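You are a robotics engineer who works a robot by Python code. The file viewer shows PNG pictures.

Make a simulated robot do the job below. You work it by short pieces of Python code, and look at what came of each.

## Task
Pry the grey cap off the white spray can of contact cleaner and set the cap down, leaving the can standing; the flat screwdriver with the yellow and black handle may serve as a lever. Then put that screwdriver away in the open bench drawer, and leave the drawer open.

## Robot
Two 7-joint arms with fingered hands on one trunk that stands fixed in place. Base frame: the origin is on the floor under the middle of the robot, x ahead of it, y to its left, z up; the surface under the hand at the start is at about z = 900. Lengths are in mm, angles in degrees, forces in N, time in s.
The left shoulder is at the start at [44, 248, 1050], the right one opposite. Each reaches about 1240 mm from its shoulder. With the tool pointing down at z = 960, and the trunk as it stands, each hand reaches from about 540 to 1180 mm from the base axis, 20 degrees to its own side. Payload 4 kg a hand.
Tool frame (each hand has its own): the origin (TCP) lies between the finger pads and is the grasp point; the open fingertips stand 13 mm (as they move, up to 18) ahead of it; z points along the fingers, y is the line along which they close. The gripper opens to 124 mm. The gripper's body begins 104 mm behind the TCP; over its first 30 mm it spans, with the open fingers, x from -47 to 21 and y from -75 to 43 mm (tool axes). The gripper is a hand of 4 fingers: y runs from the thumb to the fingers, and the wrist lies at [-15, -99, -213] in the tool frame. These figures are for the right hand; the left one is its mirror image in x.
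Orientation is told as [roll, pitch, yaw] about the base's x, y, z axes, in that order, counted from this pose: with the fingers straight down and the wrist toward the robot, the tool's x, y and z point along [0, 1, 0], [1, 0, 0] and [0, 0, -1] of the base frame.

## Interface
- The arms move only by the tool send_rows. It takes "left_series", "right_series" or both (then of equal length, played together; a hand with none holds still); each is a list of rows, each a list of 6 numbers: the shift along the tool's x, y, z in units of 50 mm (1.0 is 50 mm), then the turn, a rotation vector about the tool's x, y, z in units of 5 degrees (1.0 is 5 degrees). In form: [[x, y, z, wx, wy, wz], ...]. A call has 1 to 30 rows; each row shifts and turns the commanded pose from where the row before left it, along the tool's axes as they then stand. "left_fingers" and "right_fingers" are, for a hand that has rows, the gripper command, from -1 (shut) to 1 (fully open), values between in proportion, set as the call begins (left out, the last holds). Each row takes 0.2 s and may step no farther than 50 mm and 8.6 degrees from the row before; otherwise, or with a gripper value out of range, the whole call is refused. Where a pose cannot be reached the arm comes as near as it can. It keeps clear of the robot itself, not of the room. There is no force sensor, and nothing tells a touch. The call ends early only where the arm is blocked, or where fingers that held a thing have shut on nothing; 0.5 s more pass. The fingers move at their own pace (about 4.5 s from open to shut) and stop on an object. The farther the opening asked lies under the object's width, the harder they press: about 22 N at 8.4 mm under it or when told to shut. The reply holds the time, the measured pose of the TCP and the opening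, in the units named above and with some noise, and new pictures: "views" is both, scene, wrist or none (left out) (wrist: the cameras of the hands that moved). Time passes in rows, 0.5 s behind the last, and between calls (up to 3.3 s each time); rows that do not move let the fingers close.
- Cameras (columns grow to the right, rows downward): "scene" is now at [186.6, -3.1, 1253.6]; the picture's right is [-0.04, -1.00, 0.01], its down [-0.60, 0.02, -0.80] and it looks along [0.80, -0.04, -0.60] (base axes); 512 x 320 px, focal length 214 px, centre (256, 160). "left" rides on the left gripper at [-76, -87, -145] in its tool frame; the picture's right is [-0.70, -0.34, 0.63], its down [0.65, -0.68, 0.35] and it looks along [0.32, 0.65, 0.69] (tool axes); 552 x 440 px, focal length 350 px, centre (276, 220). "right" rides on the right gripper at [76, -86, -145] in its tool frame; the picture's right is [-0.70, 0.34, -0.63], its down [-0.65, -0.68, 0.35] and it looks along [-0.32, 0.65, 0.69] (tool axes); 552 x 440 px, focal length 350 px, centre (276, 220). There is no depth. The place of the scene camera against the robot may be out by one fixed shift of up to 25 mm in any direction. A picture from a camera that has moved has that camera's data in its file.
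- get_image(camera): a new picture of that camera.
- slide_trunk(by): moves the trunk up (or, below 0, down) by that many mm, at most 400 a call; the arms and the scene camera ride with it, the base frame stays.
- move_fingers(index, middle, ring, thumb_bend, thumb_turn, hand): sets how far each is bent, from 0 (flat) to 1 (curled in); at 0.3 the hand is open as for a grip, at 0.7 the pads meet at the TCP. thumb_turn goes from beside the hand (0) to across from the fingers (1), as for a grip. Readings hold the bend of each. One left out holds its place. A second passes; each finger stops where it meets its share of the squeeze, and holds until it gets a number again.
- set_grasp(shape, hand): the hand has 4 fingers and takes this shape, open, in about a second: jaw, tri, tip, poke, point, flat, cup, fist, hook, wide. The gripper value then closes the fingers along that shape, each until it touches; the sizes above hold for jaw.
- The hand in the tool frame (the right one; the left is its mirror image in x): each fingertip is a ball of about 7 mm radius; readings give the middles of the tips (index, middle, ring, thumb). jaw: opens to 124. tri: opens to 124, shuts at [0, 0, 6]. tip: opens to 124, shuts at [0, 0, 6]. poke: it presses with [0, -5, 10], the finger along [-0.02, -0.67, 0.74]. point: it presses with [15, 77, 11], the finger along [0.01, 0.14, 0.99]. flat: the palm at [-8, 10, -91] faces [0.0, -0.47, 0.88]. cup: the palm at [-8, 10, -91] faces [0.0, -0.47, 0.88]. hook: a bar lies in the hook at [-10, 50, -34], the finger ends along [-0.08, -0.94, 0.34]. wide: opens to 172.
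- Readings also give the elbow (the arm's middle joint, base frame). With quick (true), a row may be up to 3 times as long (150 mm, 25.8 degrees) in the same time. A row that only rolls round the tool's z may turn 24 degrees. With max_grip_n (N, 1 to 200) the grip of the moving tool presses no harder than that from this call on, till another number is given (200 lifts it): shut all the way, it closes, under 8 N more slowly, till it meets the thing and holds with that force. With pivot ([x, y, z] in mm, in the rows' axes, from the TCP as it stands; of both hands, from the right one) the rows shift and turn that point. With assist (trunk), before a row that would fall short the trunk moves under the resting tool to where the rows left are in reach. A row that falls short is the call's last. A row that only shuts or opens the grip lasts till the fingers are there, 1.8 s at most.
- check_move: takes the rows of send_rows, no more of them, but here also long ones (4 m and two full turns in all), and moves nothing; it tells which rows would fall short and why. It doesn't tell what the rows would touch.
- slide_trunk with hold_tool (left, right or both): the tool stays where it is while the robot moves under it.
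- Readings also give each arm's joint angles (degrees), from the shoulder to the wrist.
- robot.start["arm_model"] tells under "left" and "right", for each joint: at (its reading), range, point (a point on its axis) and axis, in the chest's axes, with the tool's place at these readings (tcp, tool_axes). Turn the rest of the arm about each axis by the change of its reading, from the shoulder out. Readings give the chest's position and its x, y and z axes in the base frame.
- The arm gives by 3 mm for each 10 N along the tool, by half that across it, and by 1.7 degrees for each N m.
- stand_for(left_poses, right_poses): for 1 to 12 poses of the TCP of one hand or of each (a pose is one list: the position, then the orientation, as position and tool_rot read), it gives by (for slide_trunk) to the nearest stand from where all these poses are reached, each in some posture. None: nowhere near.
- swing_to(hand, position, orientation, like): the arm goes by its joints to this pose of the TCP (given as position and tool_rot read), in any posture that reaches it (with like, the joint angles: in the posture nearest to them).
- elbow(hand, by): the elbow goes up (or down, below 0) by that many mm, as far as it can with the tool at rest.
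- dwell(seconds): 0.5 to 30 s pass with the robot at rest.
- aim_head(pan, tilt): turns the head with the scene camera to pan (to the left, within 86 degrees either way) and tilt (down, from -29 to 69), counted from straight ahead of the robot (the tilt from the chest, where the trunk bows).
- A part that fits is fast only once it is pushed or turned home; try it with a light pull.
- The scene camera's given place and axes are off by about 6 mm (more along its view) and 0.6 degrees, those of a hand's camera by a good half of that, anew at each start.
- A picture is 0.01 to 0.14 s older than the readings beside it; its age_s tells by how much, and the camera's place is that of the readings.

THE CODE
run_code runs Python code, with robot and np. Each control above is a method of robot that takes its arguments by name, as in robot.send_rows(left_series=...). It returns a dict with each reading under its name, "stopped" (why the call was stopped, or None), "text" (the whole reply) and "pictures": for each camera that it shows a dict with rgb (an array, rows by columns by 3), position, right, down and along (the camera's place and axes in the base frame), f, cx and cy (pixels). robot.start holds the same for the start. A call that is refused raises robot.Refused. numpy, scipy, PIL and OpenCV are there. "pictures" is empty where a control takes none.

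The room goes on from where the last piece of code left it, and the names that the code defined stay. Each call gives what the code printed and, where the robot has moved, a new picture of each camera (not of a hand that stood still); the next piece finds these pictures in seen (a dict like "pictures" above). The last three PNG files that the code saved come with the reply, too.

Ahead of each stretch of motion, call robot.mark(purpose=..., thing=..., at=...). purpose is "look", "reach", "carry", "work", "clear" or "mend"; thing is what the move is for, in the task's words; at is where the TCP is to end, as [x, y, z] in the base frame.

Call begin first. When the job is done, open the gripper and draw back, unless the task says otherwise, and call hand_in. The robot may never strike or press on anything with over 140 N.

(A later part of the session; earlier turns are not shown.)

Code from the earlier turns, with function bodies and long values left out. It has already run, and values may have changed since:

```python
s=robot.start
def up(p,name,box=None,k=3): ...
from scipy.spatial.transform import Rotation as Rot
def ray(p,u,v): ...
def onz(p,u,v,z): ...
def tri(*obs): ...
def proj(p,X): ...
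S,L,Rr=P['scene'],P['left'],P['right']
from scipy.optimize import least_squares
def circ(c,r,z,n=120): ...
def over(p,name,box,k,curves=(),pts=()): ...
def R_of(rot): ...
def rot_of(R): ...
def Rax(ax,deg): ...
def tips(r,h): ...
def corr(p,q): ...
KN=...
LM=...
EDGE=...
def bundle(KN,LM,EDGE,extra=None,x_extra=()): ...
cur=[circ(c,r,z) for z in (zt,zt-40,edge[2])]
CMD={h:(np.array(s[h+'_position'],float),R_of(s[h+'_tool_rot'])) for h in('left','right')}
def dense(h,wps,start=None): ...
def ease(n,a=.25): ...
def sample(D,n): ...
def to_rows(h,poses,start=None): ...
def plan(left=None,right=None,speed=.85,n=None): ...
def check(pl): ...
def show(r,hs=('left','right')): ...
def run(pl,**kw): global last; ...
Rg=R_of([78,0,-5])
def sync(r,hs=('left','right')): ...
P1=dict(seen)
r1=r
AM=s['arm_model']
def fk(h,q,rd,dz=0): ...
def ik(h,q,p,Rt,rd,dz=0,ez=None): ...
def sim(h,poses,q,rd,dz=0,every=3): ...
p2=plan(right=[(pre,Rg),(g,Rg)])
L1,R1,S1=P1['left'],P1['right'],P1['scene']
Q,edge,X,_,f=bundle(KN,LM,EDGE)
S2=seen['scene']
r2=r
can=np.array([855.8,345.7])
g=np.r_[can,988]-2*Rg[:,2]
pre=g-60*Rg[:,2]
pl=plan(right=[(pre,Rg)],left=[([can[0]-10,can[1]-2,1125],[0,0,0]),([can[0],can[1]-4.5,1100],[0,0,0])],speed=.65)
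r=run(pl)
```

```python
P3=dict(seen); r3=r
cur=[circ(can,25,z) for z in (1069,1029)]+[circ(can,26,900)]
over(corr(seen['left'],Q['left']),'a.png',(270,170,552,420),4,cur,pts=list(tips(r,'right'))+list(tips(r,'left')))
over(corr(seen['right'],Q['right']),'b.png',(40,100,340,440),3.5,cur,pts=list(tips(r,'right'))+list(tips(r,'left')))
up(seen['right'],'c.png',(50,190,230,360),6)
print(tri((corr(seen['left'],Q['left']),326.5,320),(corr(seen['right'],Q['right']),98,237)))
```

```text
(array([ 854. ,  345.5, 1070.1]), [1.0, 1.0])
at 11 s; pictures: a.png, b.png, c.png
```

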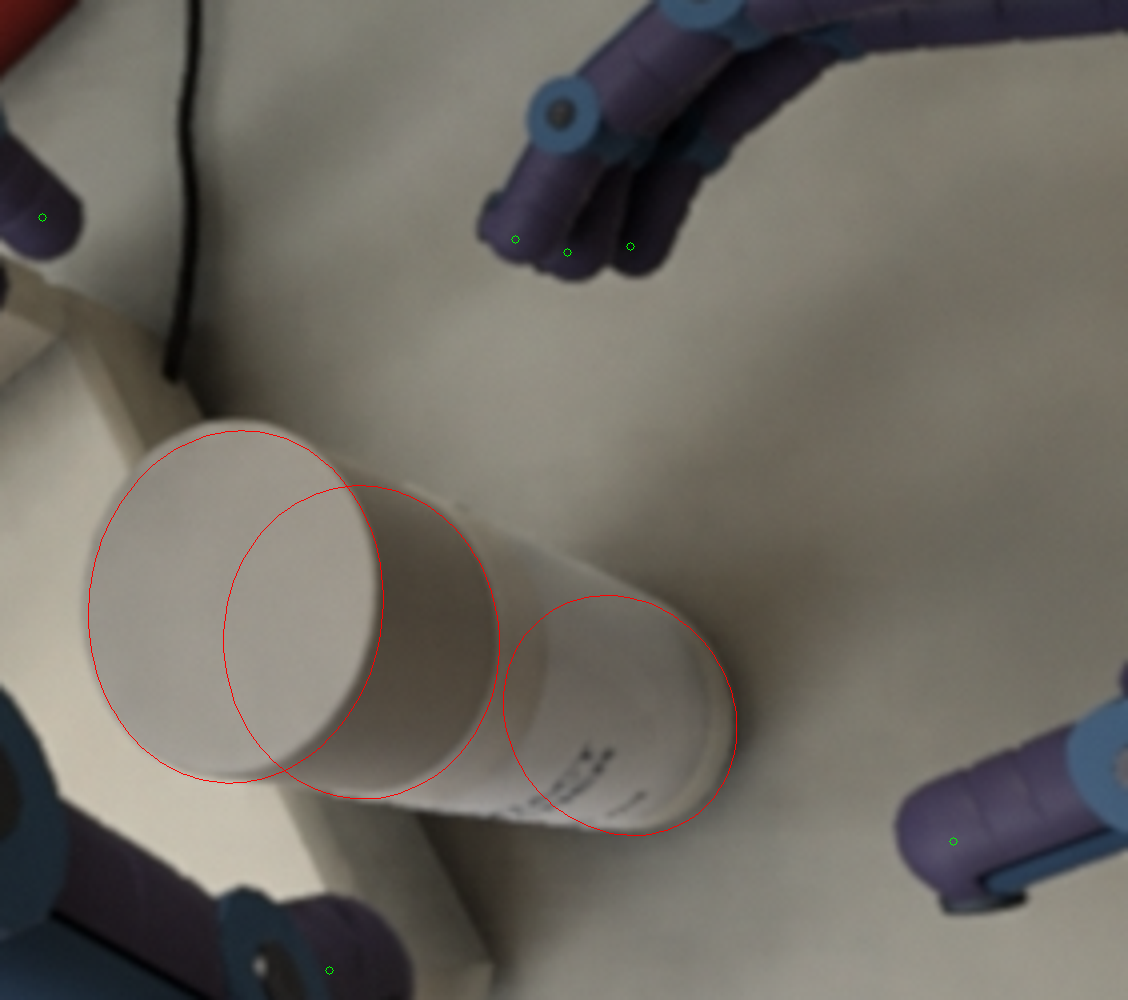

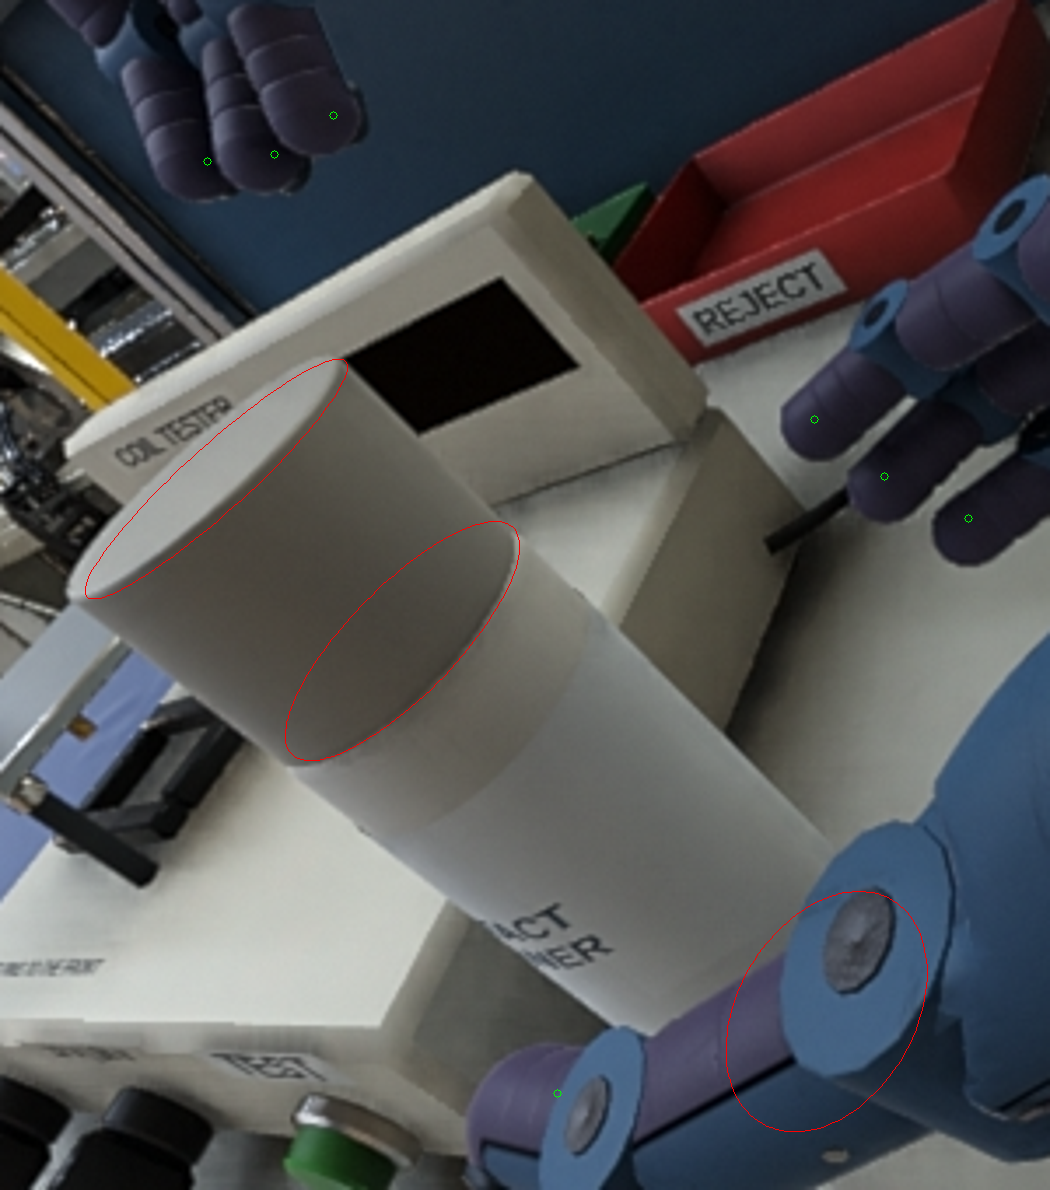

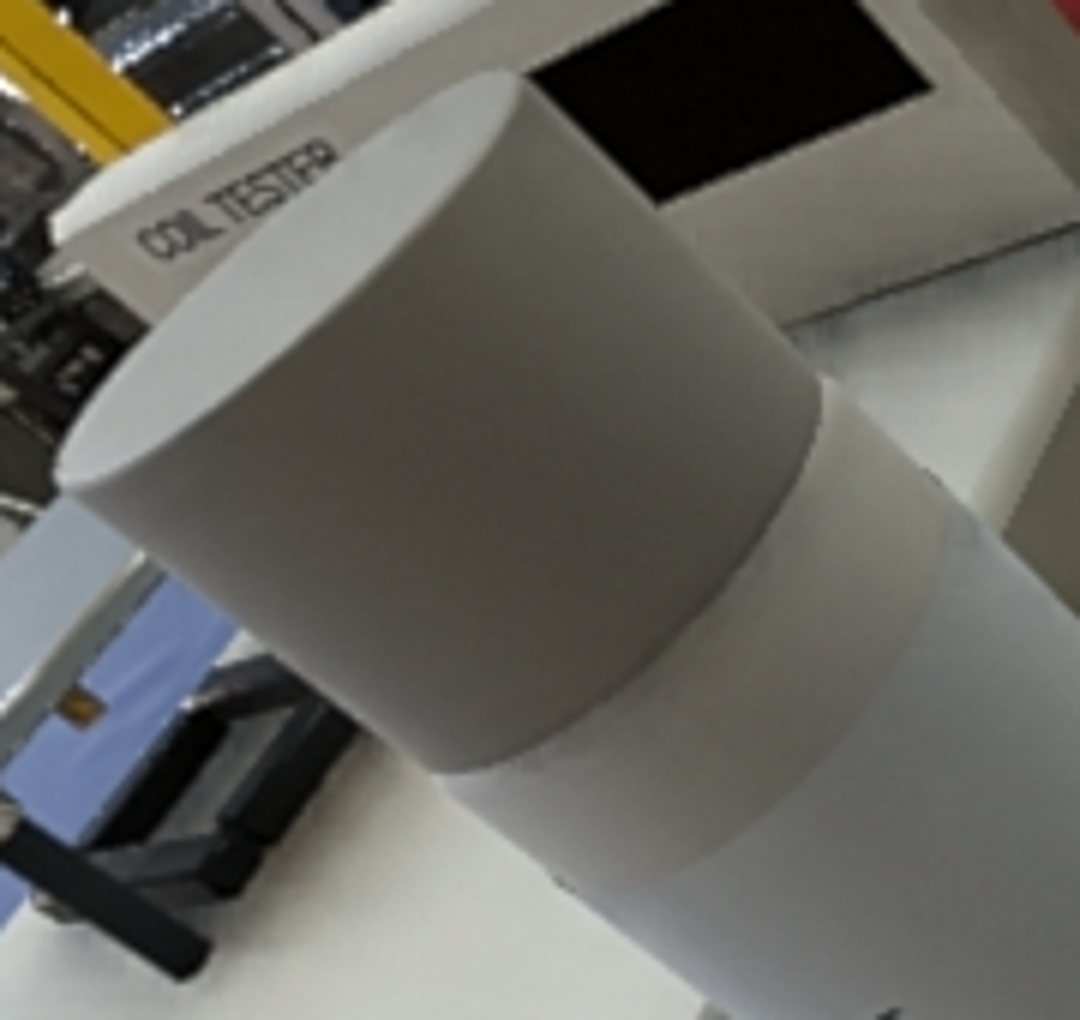

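```python
print(r3['chest position'],r2['chest position'])
g=np.array([854.8,346.8,987])-2*Rg[:,2]
gl=np.array([855.8,341.6,1051])
pl=plan(right=[(g,Rg)],left=[(gl,[0,0,0])],n=6)
r=run(pl,left_fingers=0.25,right_fingers=0.3)
if not r['stopped']:
    r=run({'left':[CMD['left']],'right':[CMD['right']]},left_fingers=-1,right_fingers=-1)
```

```text
[-12.5, 3.3, 1187.0] [-15.5, 2.2, 1188.1]
t 12.6 stopped None
left [856.9, 341.7, 1052.7] [-0.3, 0.1, -0.1] w 78.3 err [1.1 0.1 1.7] [-0.3  0.1 -0.1]
   bend [0.45, 0.45, 0.45, 0.45, 0.99] tips [[-7.3, 45.8, 5.4], [8.4, 44.9, 4.7], [24.8, 46.9, -0.2], [0.2, -47.1, 4.0]] q [75.9, 47.5, -55.8, 92.7, 56.1, -82.1, 36.7] elbow [382.5, 609.3, 1099.5]
right [854.0, 343.5, 991.7] [77.8, -0.1, -5.0] w 81.0 err [-0.6 -1.4  4.3] [-0.2 -0.1 -0. ]
   bend [0.45, 0.44, 0.44, 0.44, 0.99] tips [[8.2, 45.9, 4.5], [-9.0, 47.2, 4.4], [-25.1, 47.6, -0.6], [-0.3, -48.4, 3.6]] q [68.9, 7.7, -73.8, 77.7, 16.1, -23.9, 131.0] elbow [500.0, -281.5, 987.2]
t 14.7 stopped None
left [857.3, 341.5, 1052.9] [-0.3, -0.3, -0.1] w 66.8 err [ 1.5 -0.1  1.9] [-0.3 -0.3 -0.1]
   bend [0.56, 0.54, 0.58, 0.47, 1.0] tips [[-7.8, 27.7, 4.7], [9.3, 32.0, 5.3], [25.6, 26.5, 0.6], [0.3, -38.0, 6.5]] q [75.8, 47.6, -55.8, 92.8, 55.9, -81.8, 36.7] elbow [380.4, 608.8, 1098.9]
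right [854.5, 343.7, 991.5] [77.8, -0.1, -5.0] w 54.0 err [-0.1 -1.2  4.1] [-0.2 -0.1 -0. ]
   bend [0.53, 0.53, 0.55, 0.52, 1.0] tips [[7.8, 32.0, 5.1], [-9.5, 33.2, 4.9], [-25.1, 30.8, -0.1], [-0.7, -32.7, 8.6]] q [68.9, 7.6, -73.7, 77.6, 16.1, -23.8, 131.0] elbow [500.0, -282.3, 987.7]
at 15 s; pictures: scene, right, left
```

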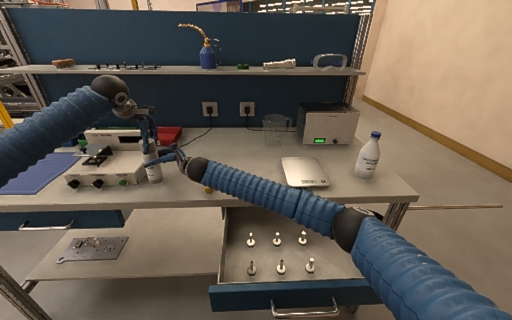

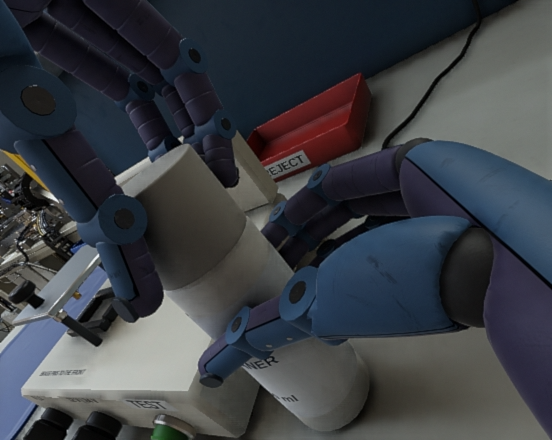

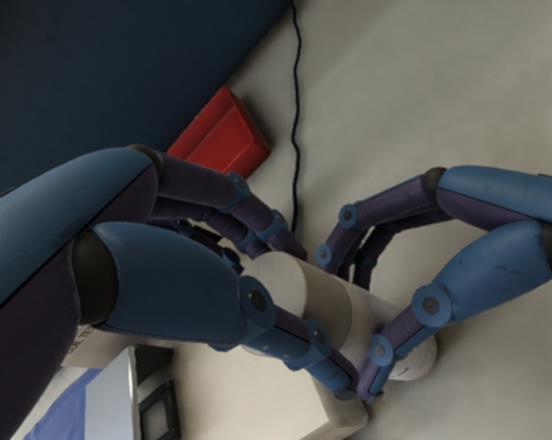

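```python
P4=dict(seen); r4=r
print(r['text'])
def br(p,g=.7):
    o=dict(p); o['rgb']=(255*(np.asarray(p['rgb'])/255.)**g).astype('uint8'); return o
over(br(corr(seen['right'],Q['right'])),'a.png',(70,90,310,340),4.5,cur,pts=list(tips(r,'left')))
over(br(corr(seen['left'],Q['left'])),'b.png',(200,180,460,420),4.5,cur)
```

```text
clock: 14.7
left_position: [857.3, 341.5, 1052.9]
left_tool_rot: [-0.3, -0.3, -0.1]
left_gripper_width: 66.8
left_shape: jaw
left_bend: [0.56, 0.54, 0.58, 0.47, 1.0]
left_fingertips: [[-7.8, 27.7, 4.7], [9.3, 32.0, 5.3], [25.6, 26.5, 0.6], [0.3, -38.0, 6.5]]
left_joint angles: [75.8, 47.6, -55.8, 92.8, 55.9, -81.8, 36.7]
left_elbow: [380.4, 608.8, 1098.9]
right_position: [854.5, 343.7, 991.5]
right_tool_rot: [77.8, -0.1, -5.0]
right_gripper_width: 54.0
right_shape: jaw
right_bend: [0.53, 0.53, 0.55, 0.52, 1.0]
right_fingertips: [[7.8, 32.0, 5.1], [-9.5, 33.2, 4.9], [-25.1, 30.8, -0.1], [-0.7, -32.7, 8.6]]
right_joint angles: [68.9, 7.6, -73.7, 77.6, 16.1, -23.8, 131.0]
right_elbow: [500.0, -282.3, 987.7]
left joints allow a turn about the tool's z of: [190.0, -150.0]
right joints allow a turn about the tool's z of: [160.0, -360.0]
trunk travel left (down, up): [-345.0, 132.0]
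chest position: [-13.3, 3.7, 1187.8]
chest axes: [[0.9988, -0.0002, -0.0493], [0.0, 1.0, -0.003], [0.0493, 0.003, 0.9988]]
head pan, tilt: [-2.5, 26.8]
at 15 s; pictures: a.png, b.png
```

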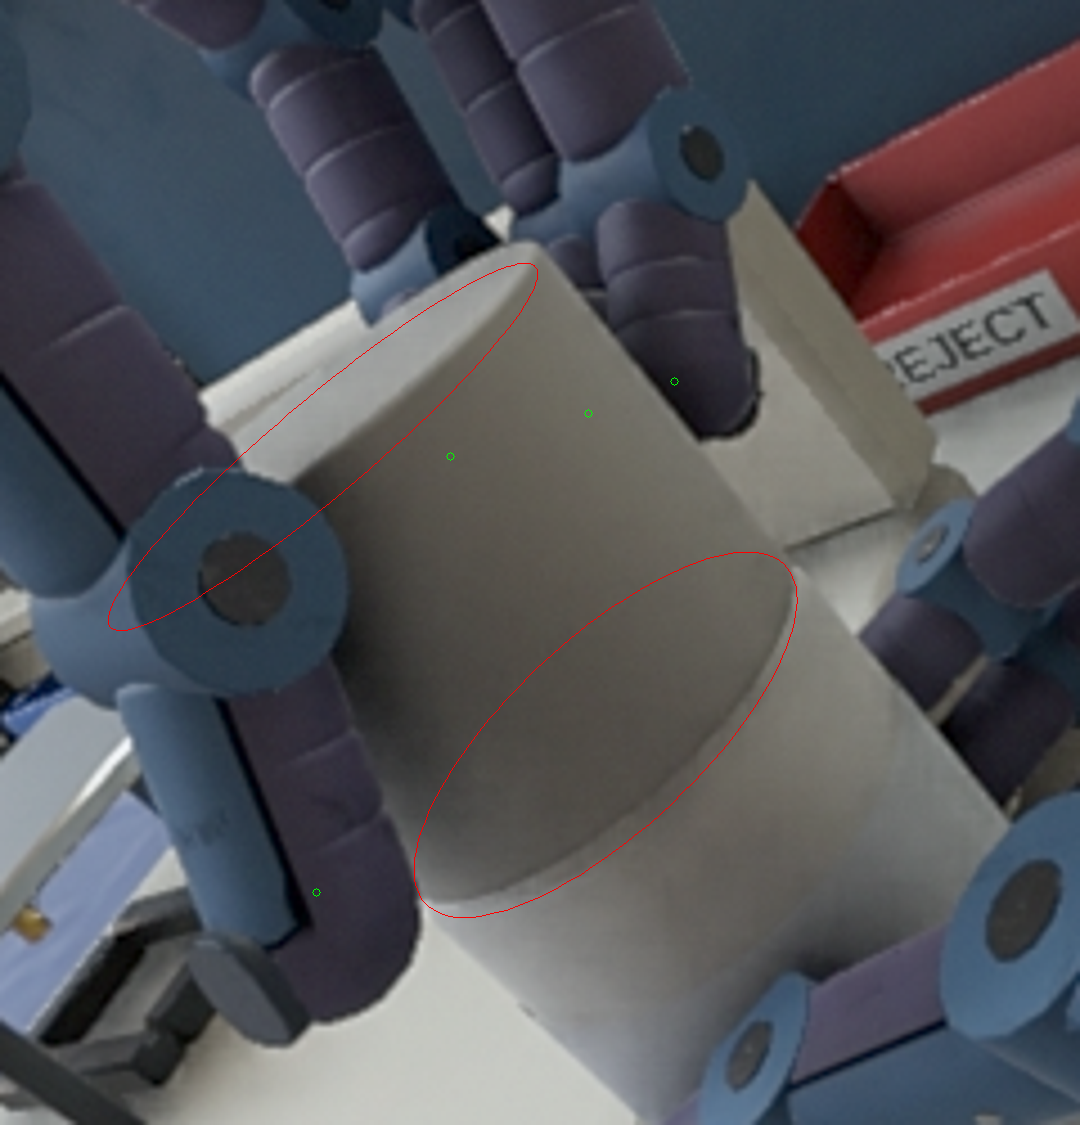

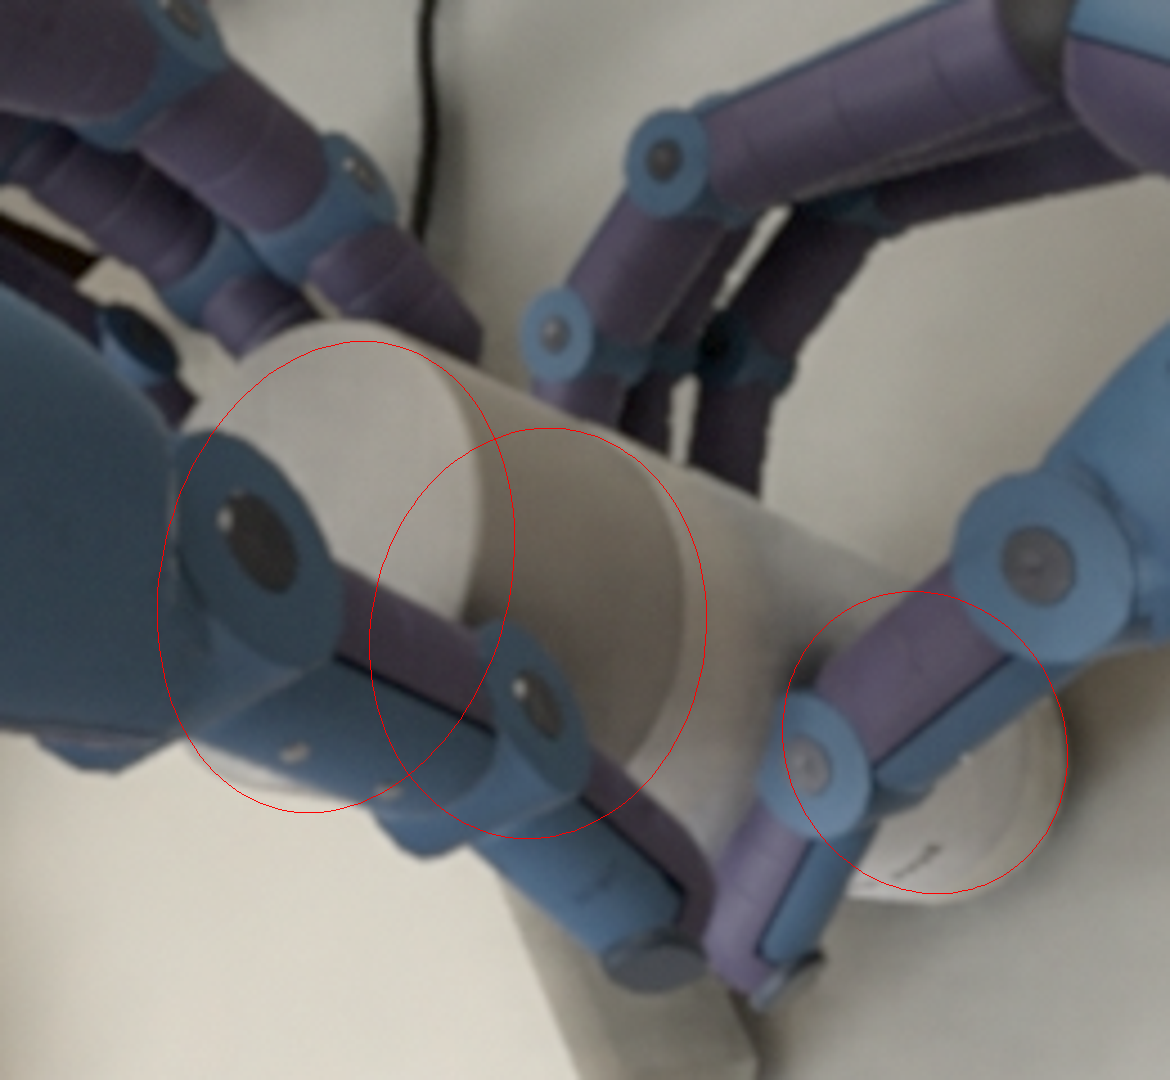

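```python
p0,Rl0=CMD['left']
piv=np.array([can[0]+25,can[1],1030])
def about(p,R,piv,ax,deg,d=(0,0,0)):
    A=Rax(ax,deg); return piv+A@(p-piv)+np.array(d,float),A@R
poses=[about(p0,Rl0,piv,[0,1,0],a,(0,0,z)) for a,z in((.7,.3),(1.5,.8),(2.3,1.6),(3,3),(3,5),(3,7),(2.7,9),(2.3,11))]
robot.mark(purpose='work',thing='pry the grey cap off the spray can',at=[float(v) for v in poses[-1][0]])
r=run({'left':poses,'right':[CMD['right']]*len(poses)},views='both')
up(br(r['pictures']['right']),'a.png',(70,60,400,440),3)
up(br(r['pictures']['left']),'b.png',(200,180,460,420),4)
```

```text
t 16.6 stopped None
left [859.1, 341.1, 1065.7] [0.1, 2.2, 0.1] w 53.8 err [ 2.4 -0.5  2.7] [ 0.1 -0.1  0.1]
   bend [0.59, 0.55, 0.58, 0.49, 1.0] tips [[-8.8, 24.5, 3.6], [10.5, 31.2, 4.7], [25.6, 26.5, 0.6], [0.5, -39.2, 6.8]] q [77.4, 46.4, -55.8, 90.8, 57.5, -84.9, 35.5] elbow [392.6, 604.7, 1107.4]
right [854.2, 343.7, 991.5] [77.8, -0.1, -5.0] w 52.3 err [-0.4 -1.2  4.1] [-0.2 -0.1 -0. ]
   bend [0.54, 0.53, 0.55, 0.52, 1.0] tips [[8.0, 32.1, 5.1], [-9.5, 33.2, 4.9], [-25.1, 30.8, -0.1], [0.0, -34.4, 6.8]] q [68.8, 7.6, -73.7, 77.6, 16.1, -23.9, 131.0] elbow [500.0, -282.3, 987.7]
at 17 s; pictures: scene, left, a.png, b.png
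```

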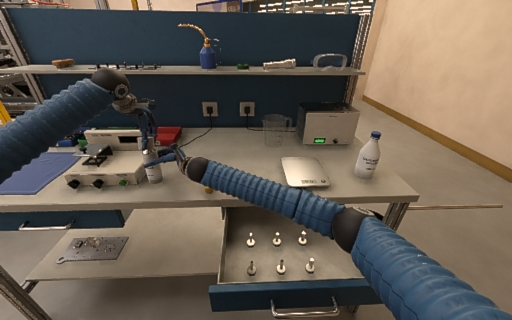

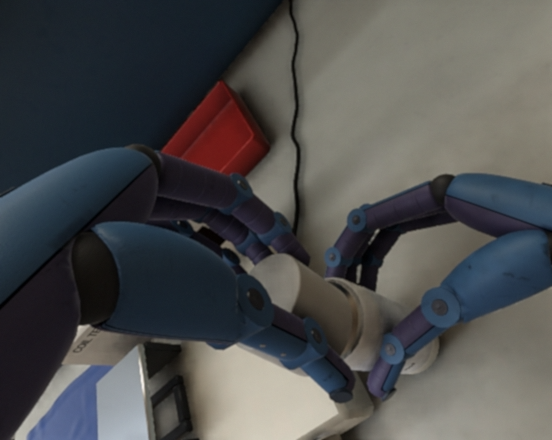

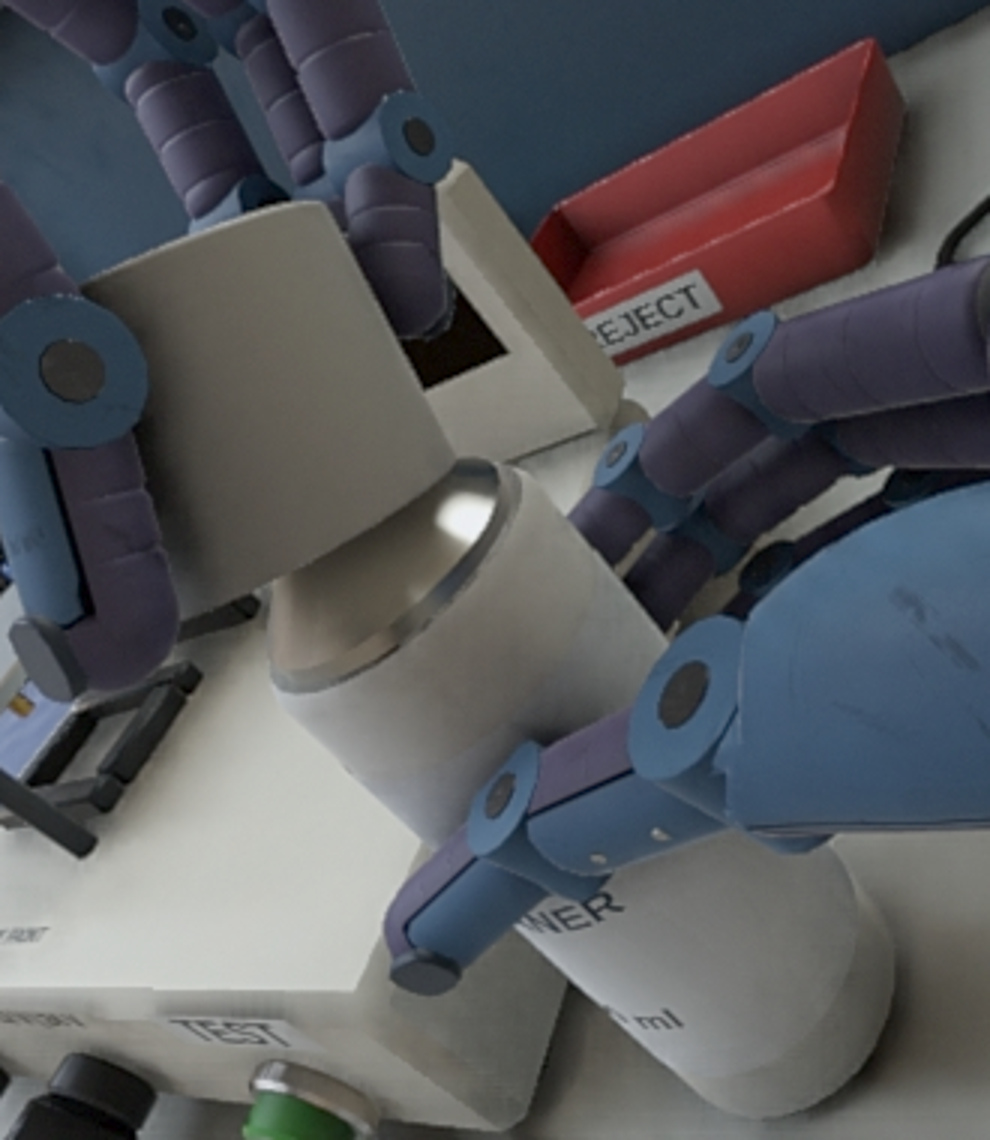

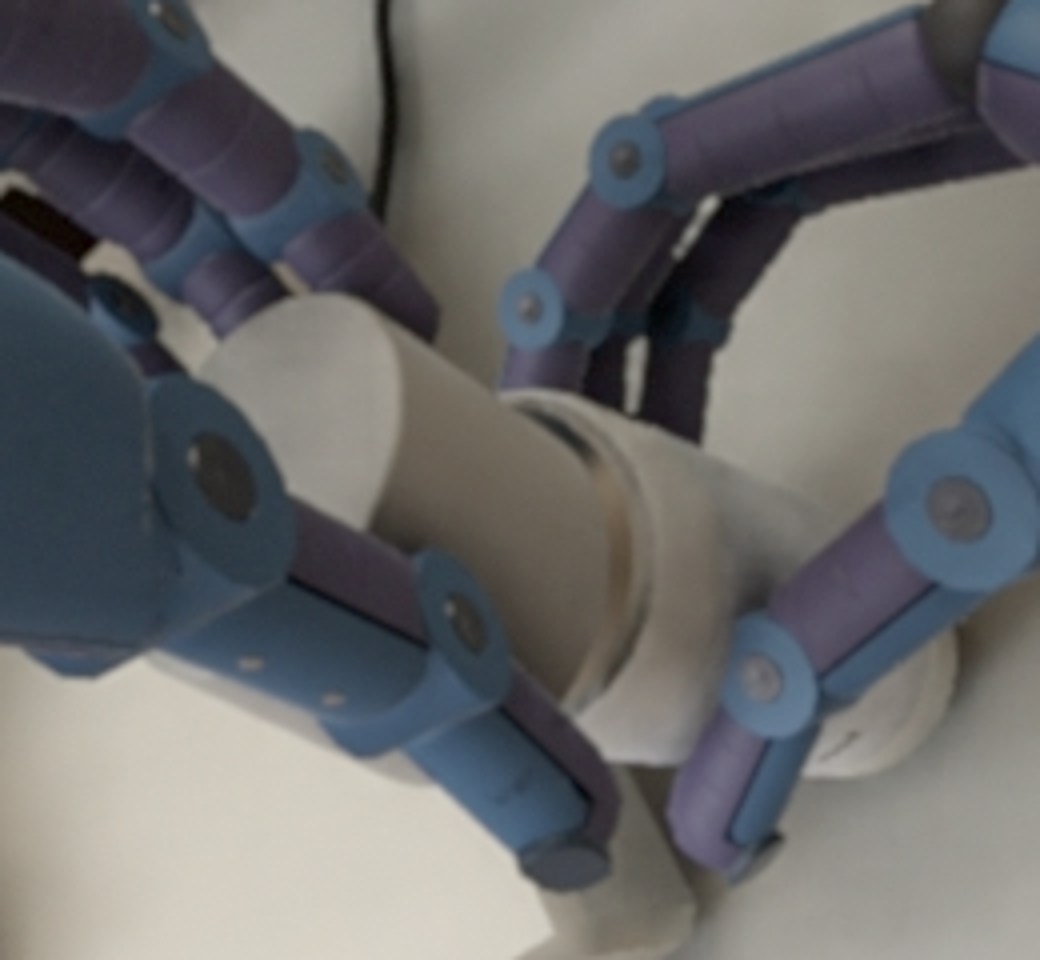

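```python
P5=dict(r['pictures']); r5=r
def ring(c,ax,rad,n=360):
    ax=ax/np.linalg.norm(ax); u=np.cross(ax,[0,1,0]);u/=np.linalg.norm(u);v=np.cross(ax,u);t=np.linspace(0,2*np.pi,n)
    return c+rad*(np.outer(np.cos(t),u)+np.outer(np.sin(t),v))
def dcurve(p,cv,uv):
    q=proj(p,cv);a=q[:-1];d=np.diff(q,axis=0)
    out=[]
    for w in uv:
        t=np.clip(((w-a)*d).sum(1)/((d*d).sum(1)+1e-12),0,1); out.append(np.linalg.norm(a+t[:,None]*d-w,axis=1).min())
    return out
def fitcap(obs,x0):
    def res(x):
        ax=np.r_[x[3:5],1];ax/=np.linalg.norm(ax);o=[]
        for p,h,uv,k in obs: o+=dcurve(p,ring(x[:3]+h*ax+k*x[5:8],ax,25 if h==0 else 24.6),uv)
        return np.r_[o,x[5:8]/2]
    f=least_squares(res,np.r_[x0,0,0,0],x_scale=[1,1,1,.02,.02,1,1,1]); ax=np.r_[f.x[3:5],1]
    return f.x[:3],ax/np.linalg.norm(ax),f.x[5:],f.fun
pr,pL=corr(P5['right'],Q['right']),corr(P5['left'],Q['left'])
obs=[(pr,40,np.array([(85,287),(200,231),(300,201),(330,207)])/3+[70,60],1),(pr,0,np.array([(456,465),(400,508),(300,563),(180,622)])/3+[70,60],1),
 (pL,40,np.array([(205,368),(250,318),(320,294),(375,315),(402,390),(395,470),(370,525)])/4+[200,180],0),(pL,0,np.array([(560,435),(595,490),(607,560),(595,640),(565,700),(420,785)])/4+[200,180],0)]
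cb,cax,off,fun=fitcap(obs,[850,347,1045,.25,0]);print(cb,np.degrees(cax[:2]/cax[2]),off,fun)
over(br(pr),'a.png',(70,60,400,440),3,[ring(cb+off,cax,25),ring(cb+off+40*cax,cax,24.6)]+cur[1:])
over(br(pL),'b.png',(200,180,460,420),4,[ring(cb,cax,25),ring(cb+40*cax,cax,24.6)]+cur[1:])
Sb=corr(S2,Q['scene'])
up(S2,'c.png',(190,150,410,320),6)
```

```text
[ 851.2  348.2 1046.7] [18.4 -0.7] [-1.6 -2.1 -1.8] [ 0.1  1.   0.2  0.6  0.1  0.2  0.7  1.2  0.9  0.9  0.3  0.   0.1  0.9  0.1  1.2  0.9  1.1  0.2  0.1  0.7 -0.8 -1.  -0.9]
at 17 s; pictures: a.png, b.png, c.png
```

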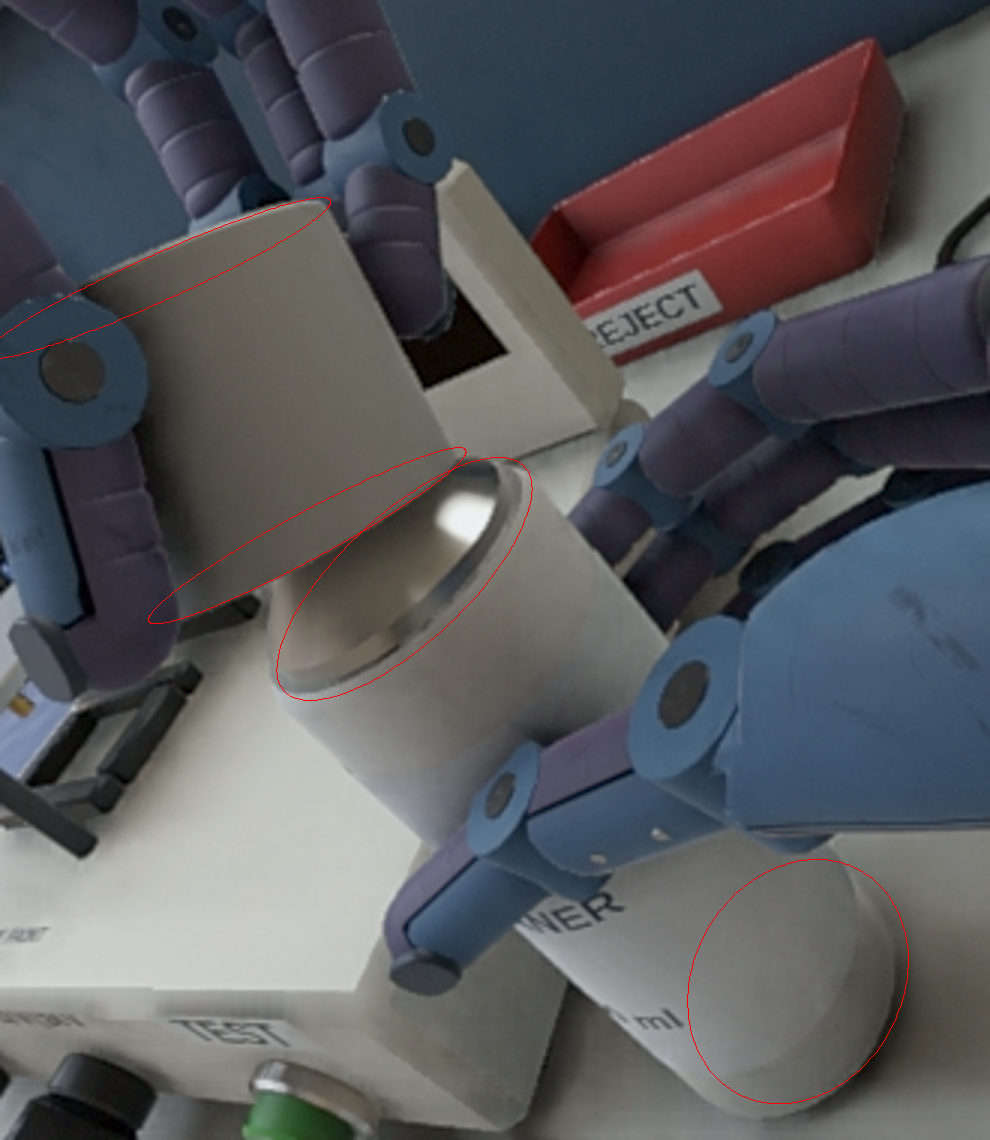

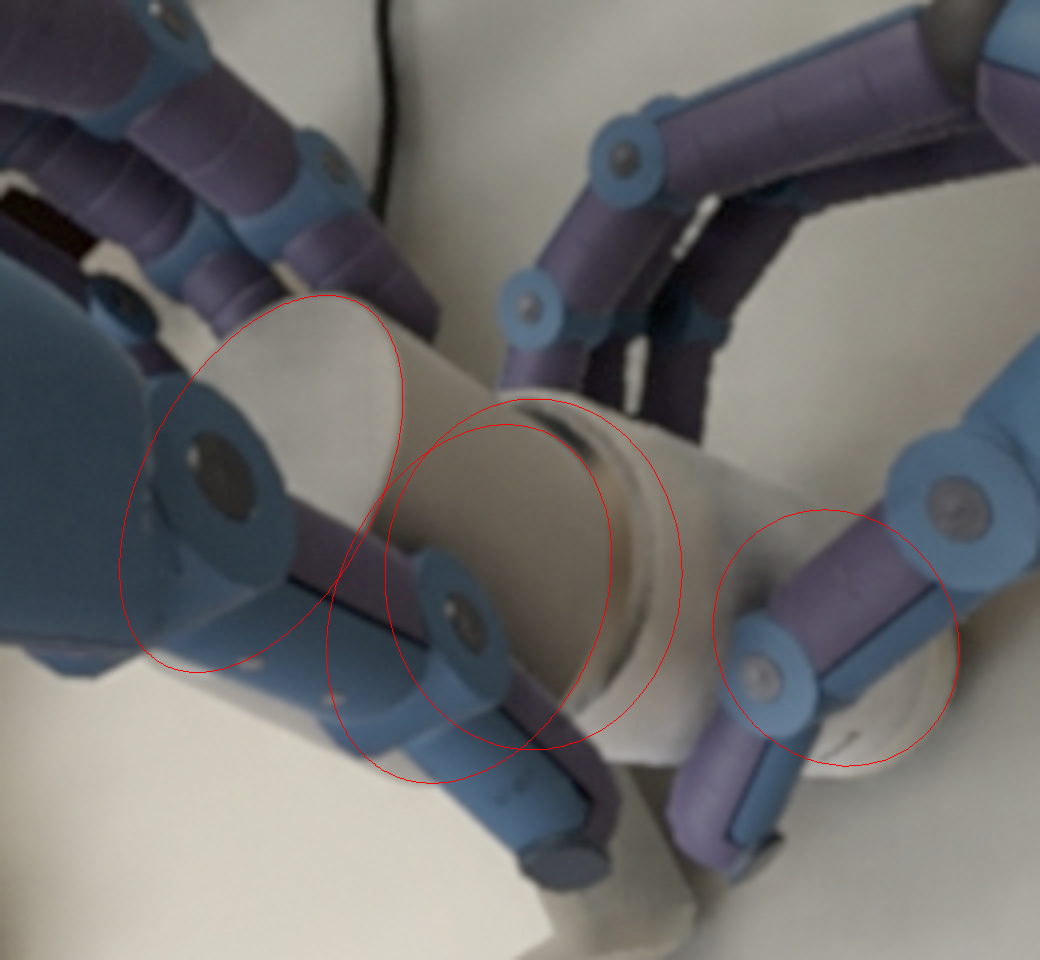

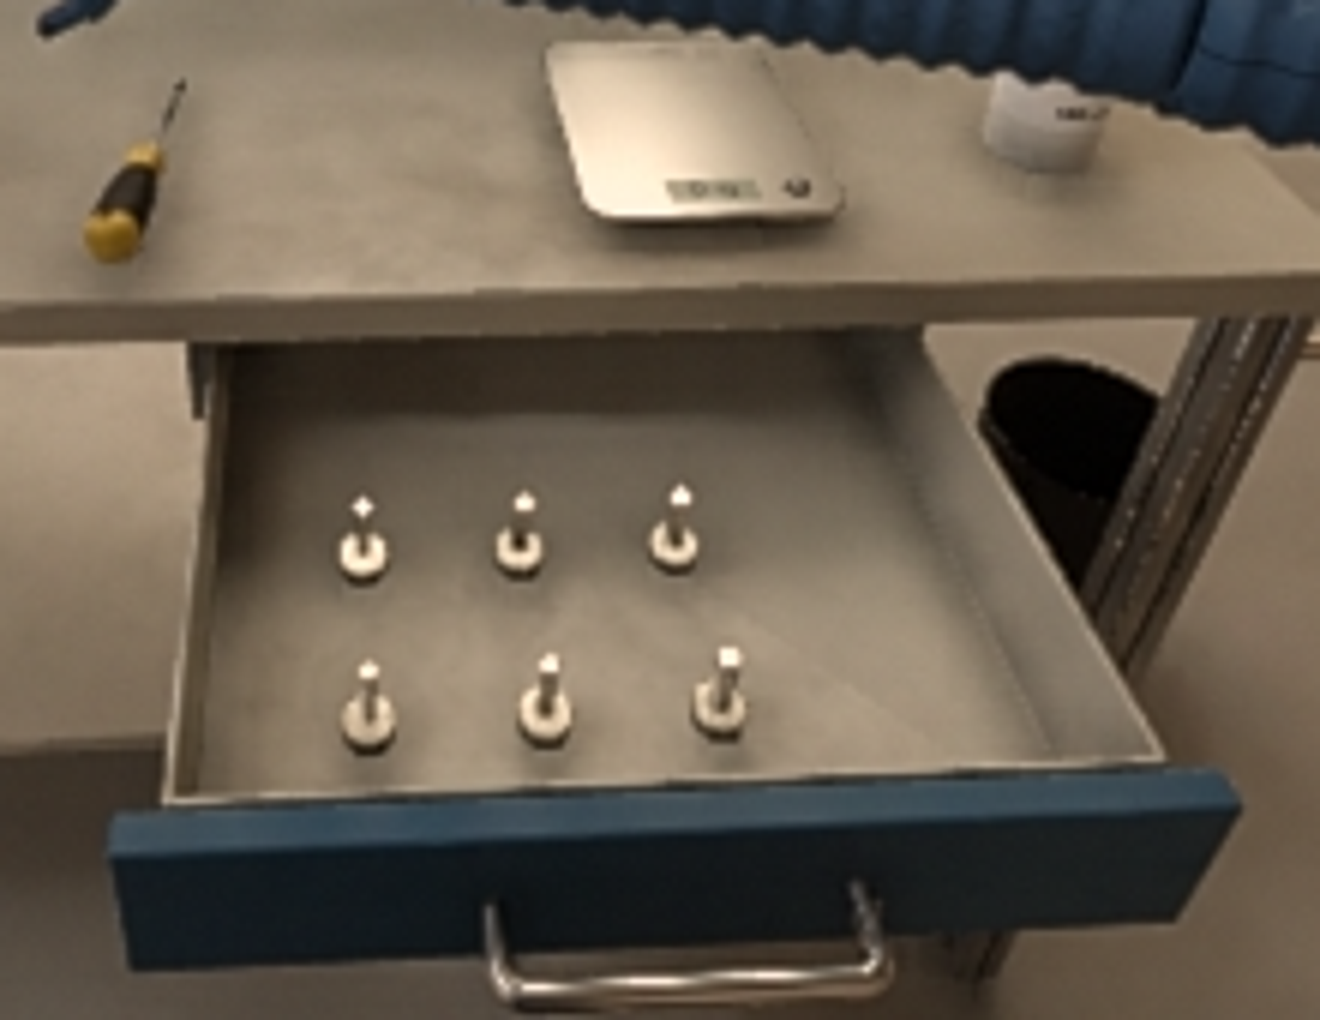

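```python
def meas(r,h): return np.array(r[h+'_position'],float),R_of(r[h+'_tool_rot'])
pm,Rm=meas(r5,'left'); cb_t=Rm.T@(cb-pm); cax_t=Rm.T@cax
p0,Rl0=CMD['left']; piv=p0+Rl0@cb_t
w1=about(p0,Rl0,piv,[0,1,0],-7,(4,0,18)); w2=about(p0,Rl0,piv,[0,1,0],-17.7,(5,0,48))
robot.mark(purpose='carry',thing='grey cap',at=[float(v) for v in w2[0]])
r=run(plan(left=[w1,w2],n=7),views='both')
P6=dict(r['pictures']); r6=r
pm,Rm=meas(r,'left'); cb=pm+Rm@cb_t; cax=Rm@cax_t;print(cb,np.degrees(cax))
pr,pL=corr(P6['right'],Q['right']),corr(P6['left'],Q['left'])
over(br(pr),'a.png',(0,0,400,440),2.7,[ring(cb+off,cax,25),ring(cb+off+40*cax,cax,24.6)]+cur[1:])
over(br(pL),'b.png',(200,180,460,440),4,[ring(cb,cax,25),ring(cb+40*cax,cax,24.6)]+cur[1:])
```

```text
t 18.5 stopped None
left [855.7, 339.7, 1113.0] [-0.4, -15.3, 0.2] w 53.2 err [ 0.2 -1.9  0.5] [-0.4  0.1  0.1]
   bend [0.59, 0.55, 0.58, 0.49, 1.0] tips [[-8.8, 24.5, 3.6], [10.5, 31.2, 4.7], [25.6, 26.5, 0.6], [0.5, -39.2, 6.8]] q [75.4, 51.3, -53.5, 100.8, 47.7, -74.6, 41.8] elbow [358.0, 631.3, 1104.6]
right [854.3, 343.7, 991.5] [77.8, -0.1, -5.0] w 52.3 err [-0.3 -1.2  4.1] [-0.2 -0.1 -0. ]
   bend [0.54, 0.53, 0.55, 0.52, 1.0] tips [[8.0, 32.1, 5.1], [-9.5, 33.2, 4.9], [-25.1, 30.8, -0.1], [0.3, -32.5, 7.2]] q [68.8, 7.6, -73.7, 77.6, 16.1, -23.8, 130.9] elbow [500.0, -282.3, 987.7]
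[ 853.8  346.6 1092.5] [ 0.3 -0.2 57.3]
Traceback (most recent call last):
  File "code17", line 10, in <module>
    pr,pL=corr(P6['right'],Q['right']),corr(P6['left'],Q['left'])
               ~~^^^^^^^^^
KeyError: 'right'
at 18 s; pictures: scene, left
```

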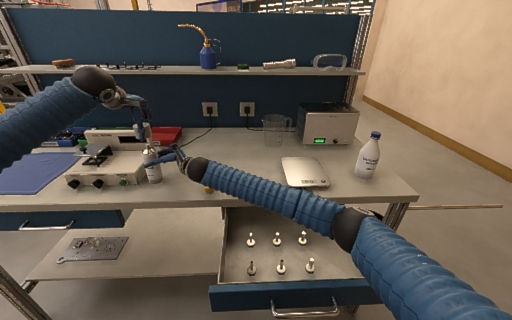

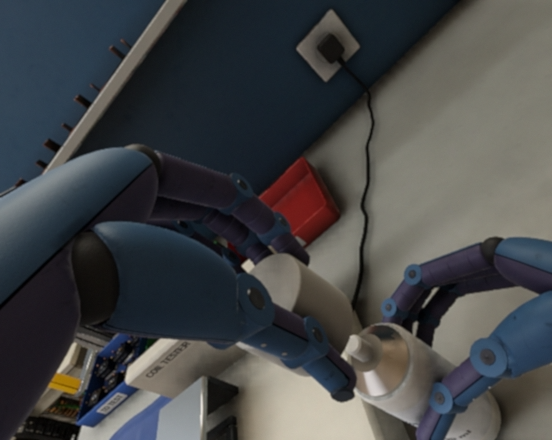

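```python
P6['right']=robot.get_image(camera='right')['pictures']['right']
pr,pL=corr(P6['right'],Q['right']),corr(P6['left'],Q['left'])
over(br(pr),'a.png',(0,0,400,440),2.7,[ring(cb+off,cax,25),ring(cb+off+40*cax,cax,24.6)]+cur[1:])
Sa=corr(S,Q['scene']);Sb=corr(S2,Q['scene'])
A=lambda u,v:(Sa,190+u/6,135+v/6); B=lambda u,v:(Sb,190+u/6,150+v/6)
for n,a_,b_ in(('bolt far L',(360,355),(363,553)),('bolt far R',(720,347),(674,544)),('bolt near L',(367,520),(368,716)),('bolt near R',(779,510),(720,706)),('bolt near R top',(795,450),(729,657)),
   ('rim R front',(1330,553),(1163,759)),('rim L front',(122,592),(168,801)),('front R',(1431,601),(1242,806)),('front L',(49,648),(109,856)),('front bottom R',(1313,738),(1177,919))):
    print(n,tri(A(*a_),B(*b_)))
print('bolt R cam',[tri(A(*a_),B(*b_),(corr(Rr,Q['right']),7,414)) for a_,b_ in(((360,355),(363,553)),((541,352),(519,549)))])
print('check',proj(Sb,X['btn']),B(797,188)[1:],proj(Sb,X['tip']),B(185,80)[1:])
print('butt',onz(Sa,200.4,133.2,915),onz(*B(110,238),915),'neck',onz(Sa,207.3,120.5,912),onz(*B(146,156),912))
Lc=corr(L,Q['left']);Rc=corr(Rr,Q['right'])
print('shaft',onz(Lc,546,43,911),onz(Rc,0,115.7,910),X['tip'])
print('floor edge',[onz(*B(u,v),775) for u,v in((1055,755),(900,450))],[onz(*A(u,v),775) for u,v in((1152,545),(945,200))])
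```

```text
bolt far L (array([662. , -21.8, 759.5]), [0.4, 0.4])
bolt far R (array([ 657.8, -209.9,  764.5]), [0.1, 0.1])
bolt near L (array([553.1, -22.1, 767.1]), [0.1, 0.1])
bolt near R (array([ 544. , -205.7,  779. ]), [0.0, 0.0])
bolt near R top (array([ 543.4, -204.1,  820.5]), [0.1, 0.1])
rim R front (array([ 463.8, -373.6,  853.1]), [0.2, 0.2])
rim L front (array([464.3,  67.1, 849.3]), [0.5, 0.5])
front R (array([ 439.6, -392.5,  858.2]), [0.0, 0.0])
front L (array([438. ,  87.4, 857.5]), [0.2, 0.2])
front bottom R (array([ 444.7, -400.7,  755.5]), [0.0, 0.0])
bolt R cam [(array([633. , -50.1, 798.3]), [30.1, 28.7, 58.7]), (array([ 638.1, -111. ,  786.1]), [1.4, 1.9, 0.9])]
check [322.7 181.5] (322.83333333333337, 181.33333333333334) [220.5 163.7] (220.83333333333334, 163.33333333333334)
butt [773.4 128.9 915. ] [772.6 129.5 915. ] neck [864.5 120.5 912. ] [865.  119.2 912. ]
shaft [867.  114.1 911. ] [871.3 119.1 910. ] [968.3 104.5 907.4]
floor edge [array([ 513.7, -370.9,  775. ]), array([ 716.8, -370.2,  775. ])] [array([ 523.3, -367.8,  775. ]), array([ 762.8, -368.5,  775. ])]
at 18 s; pictures: a.png
```

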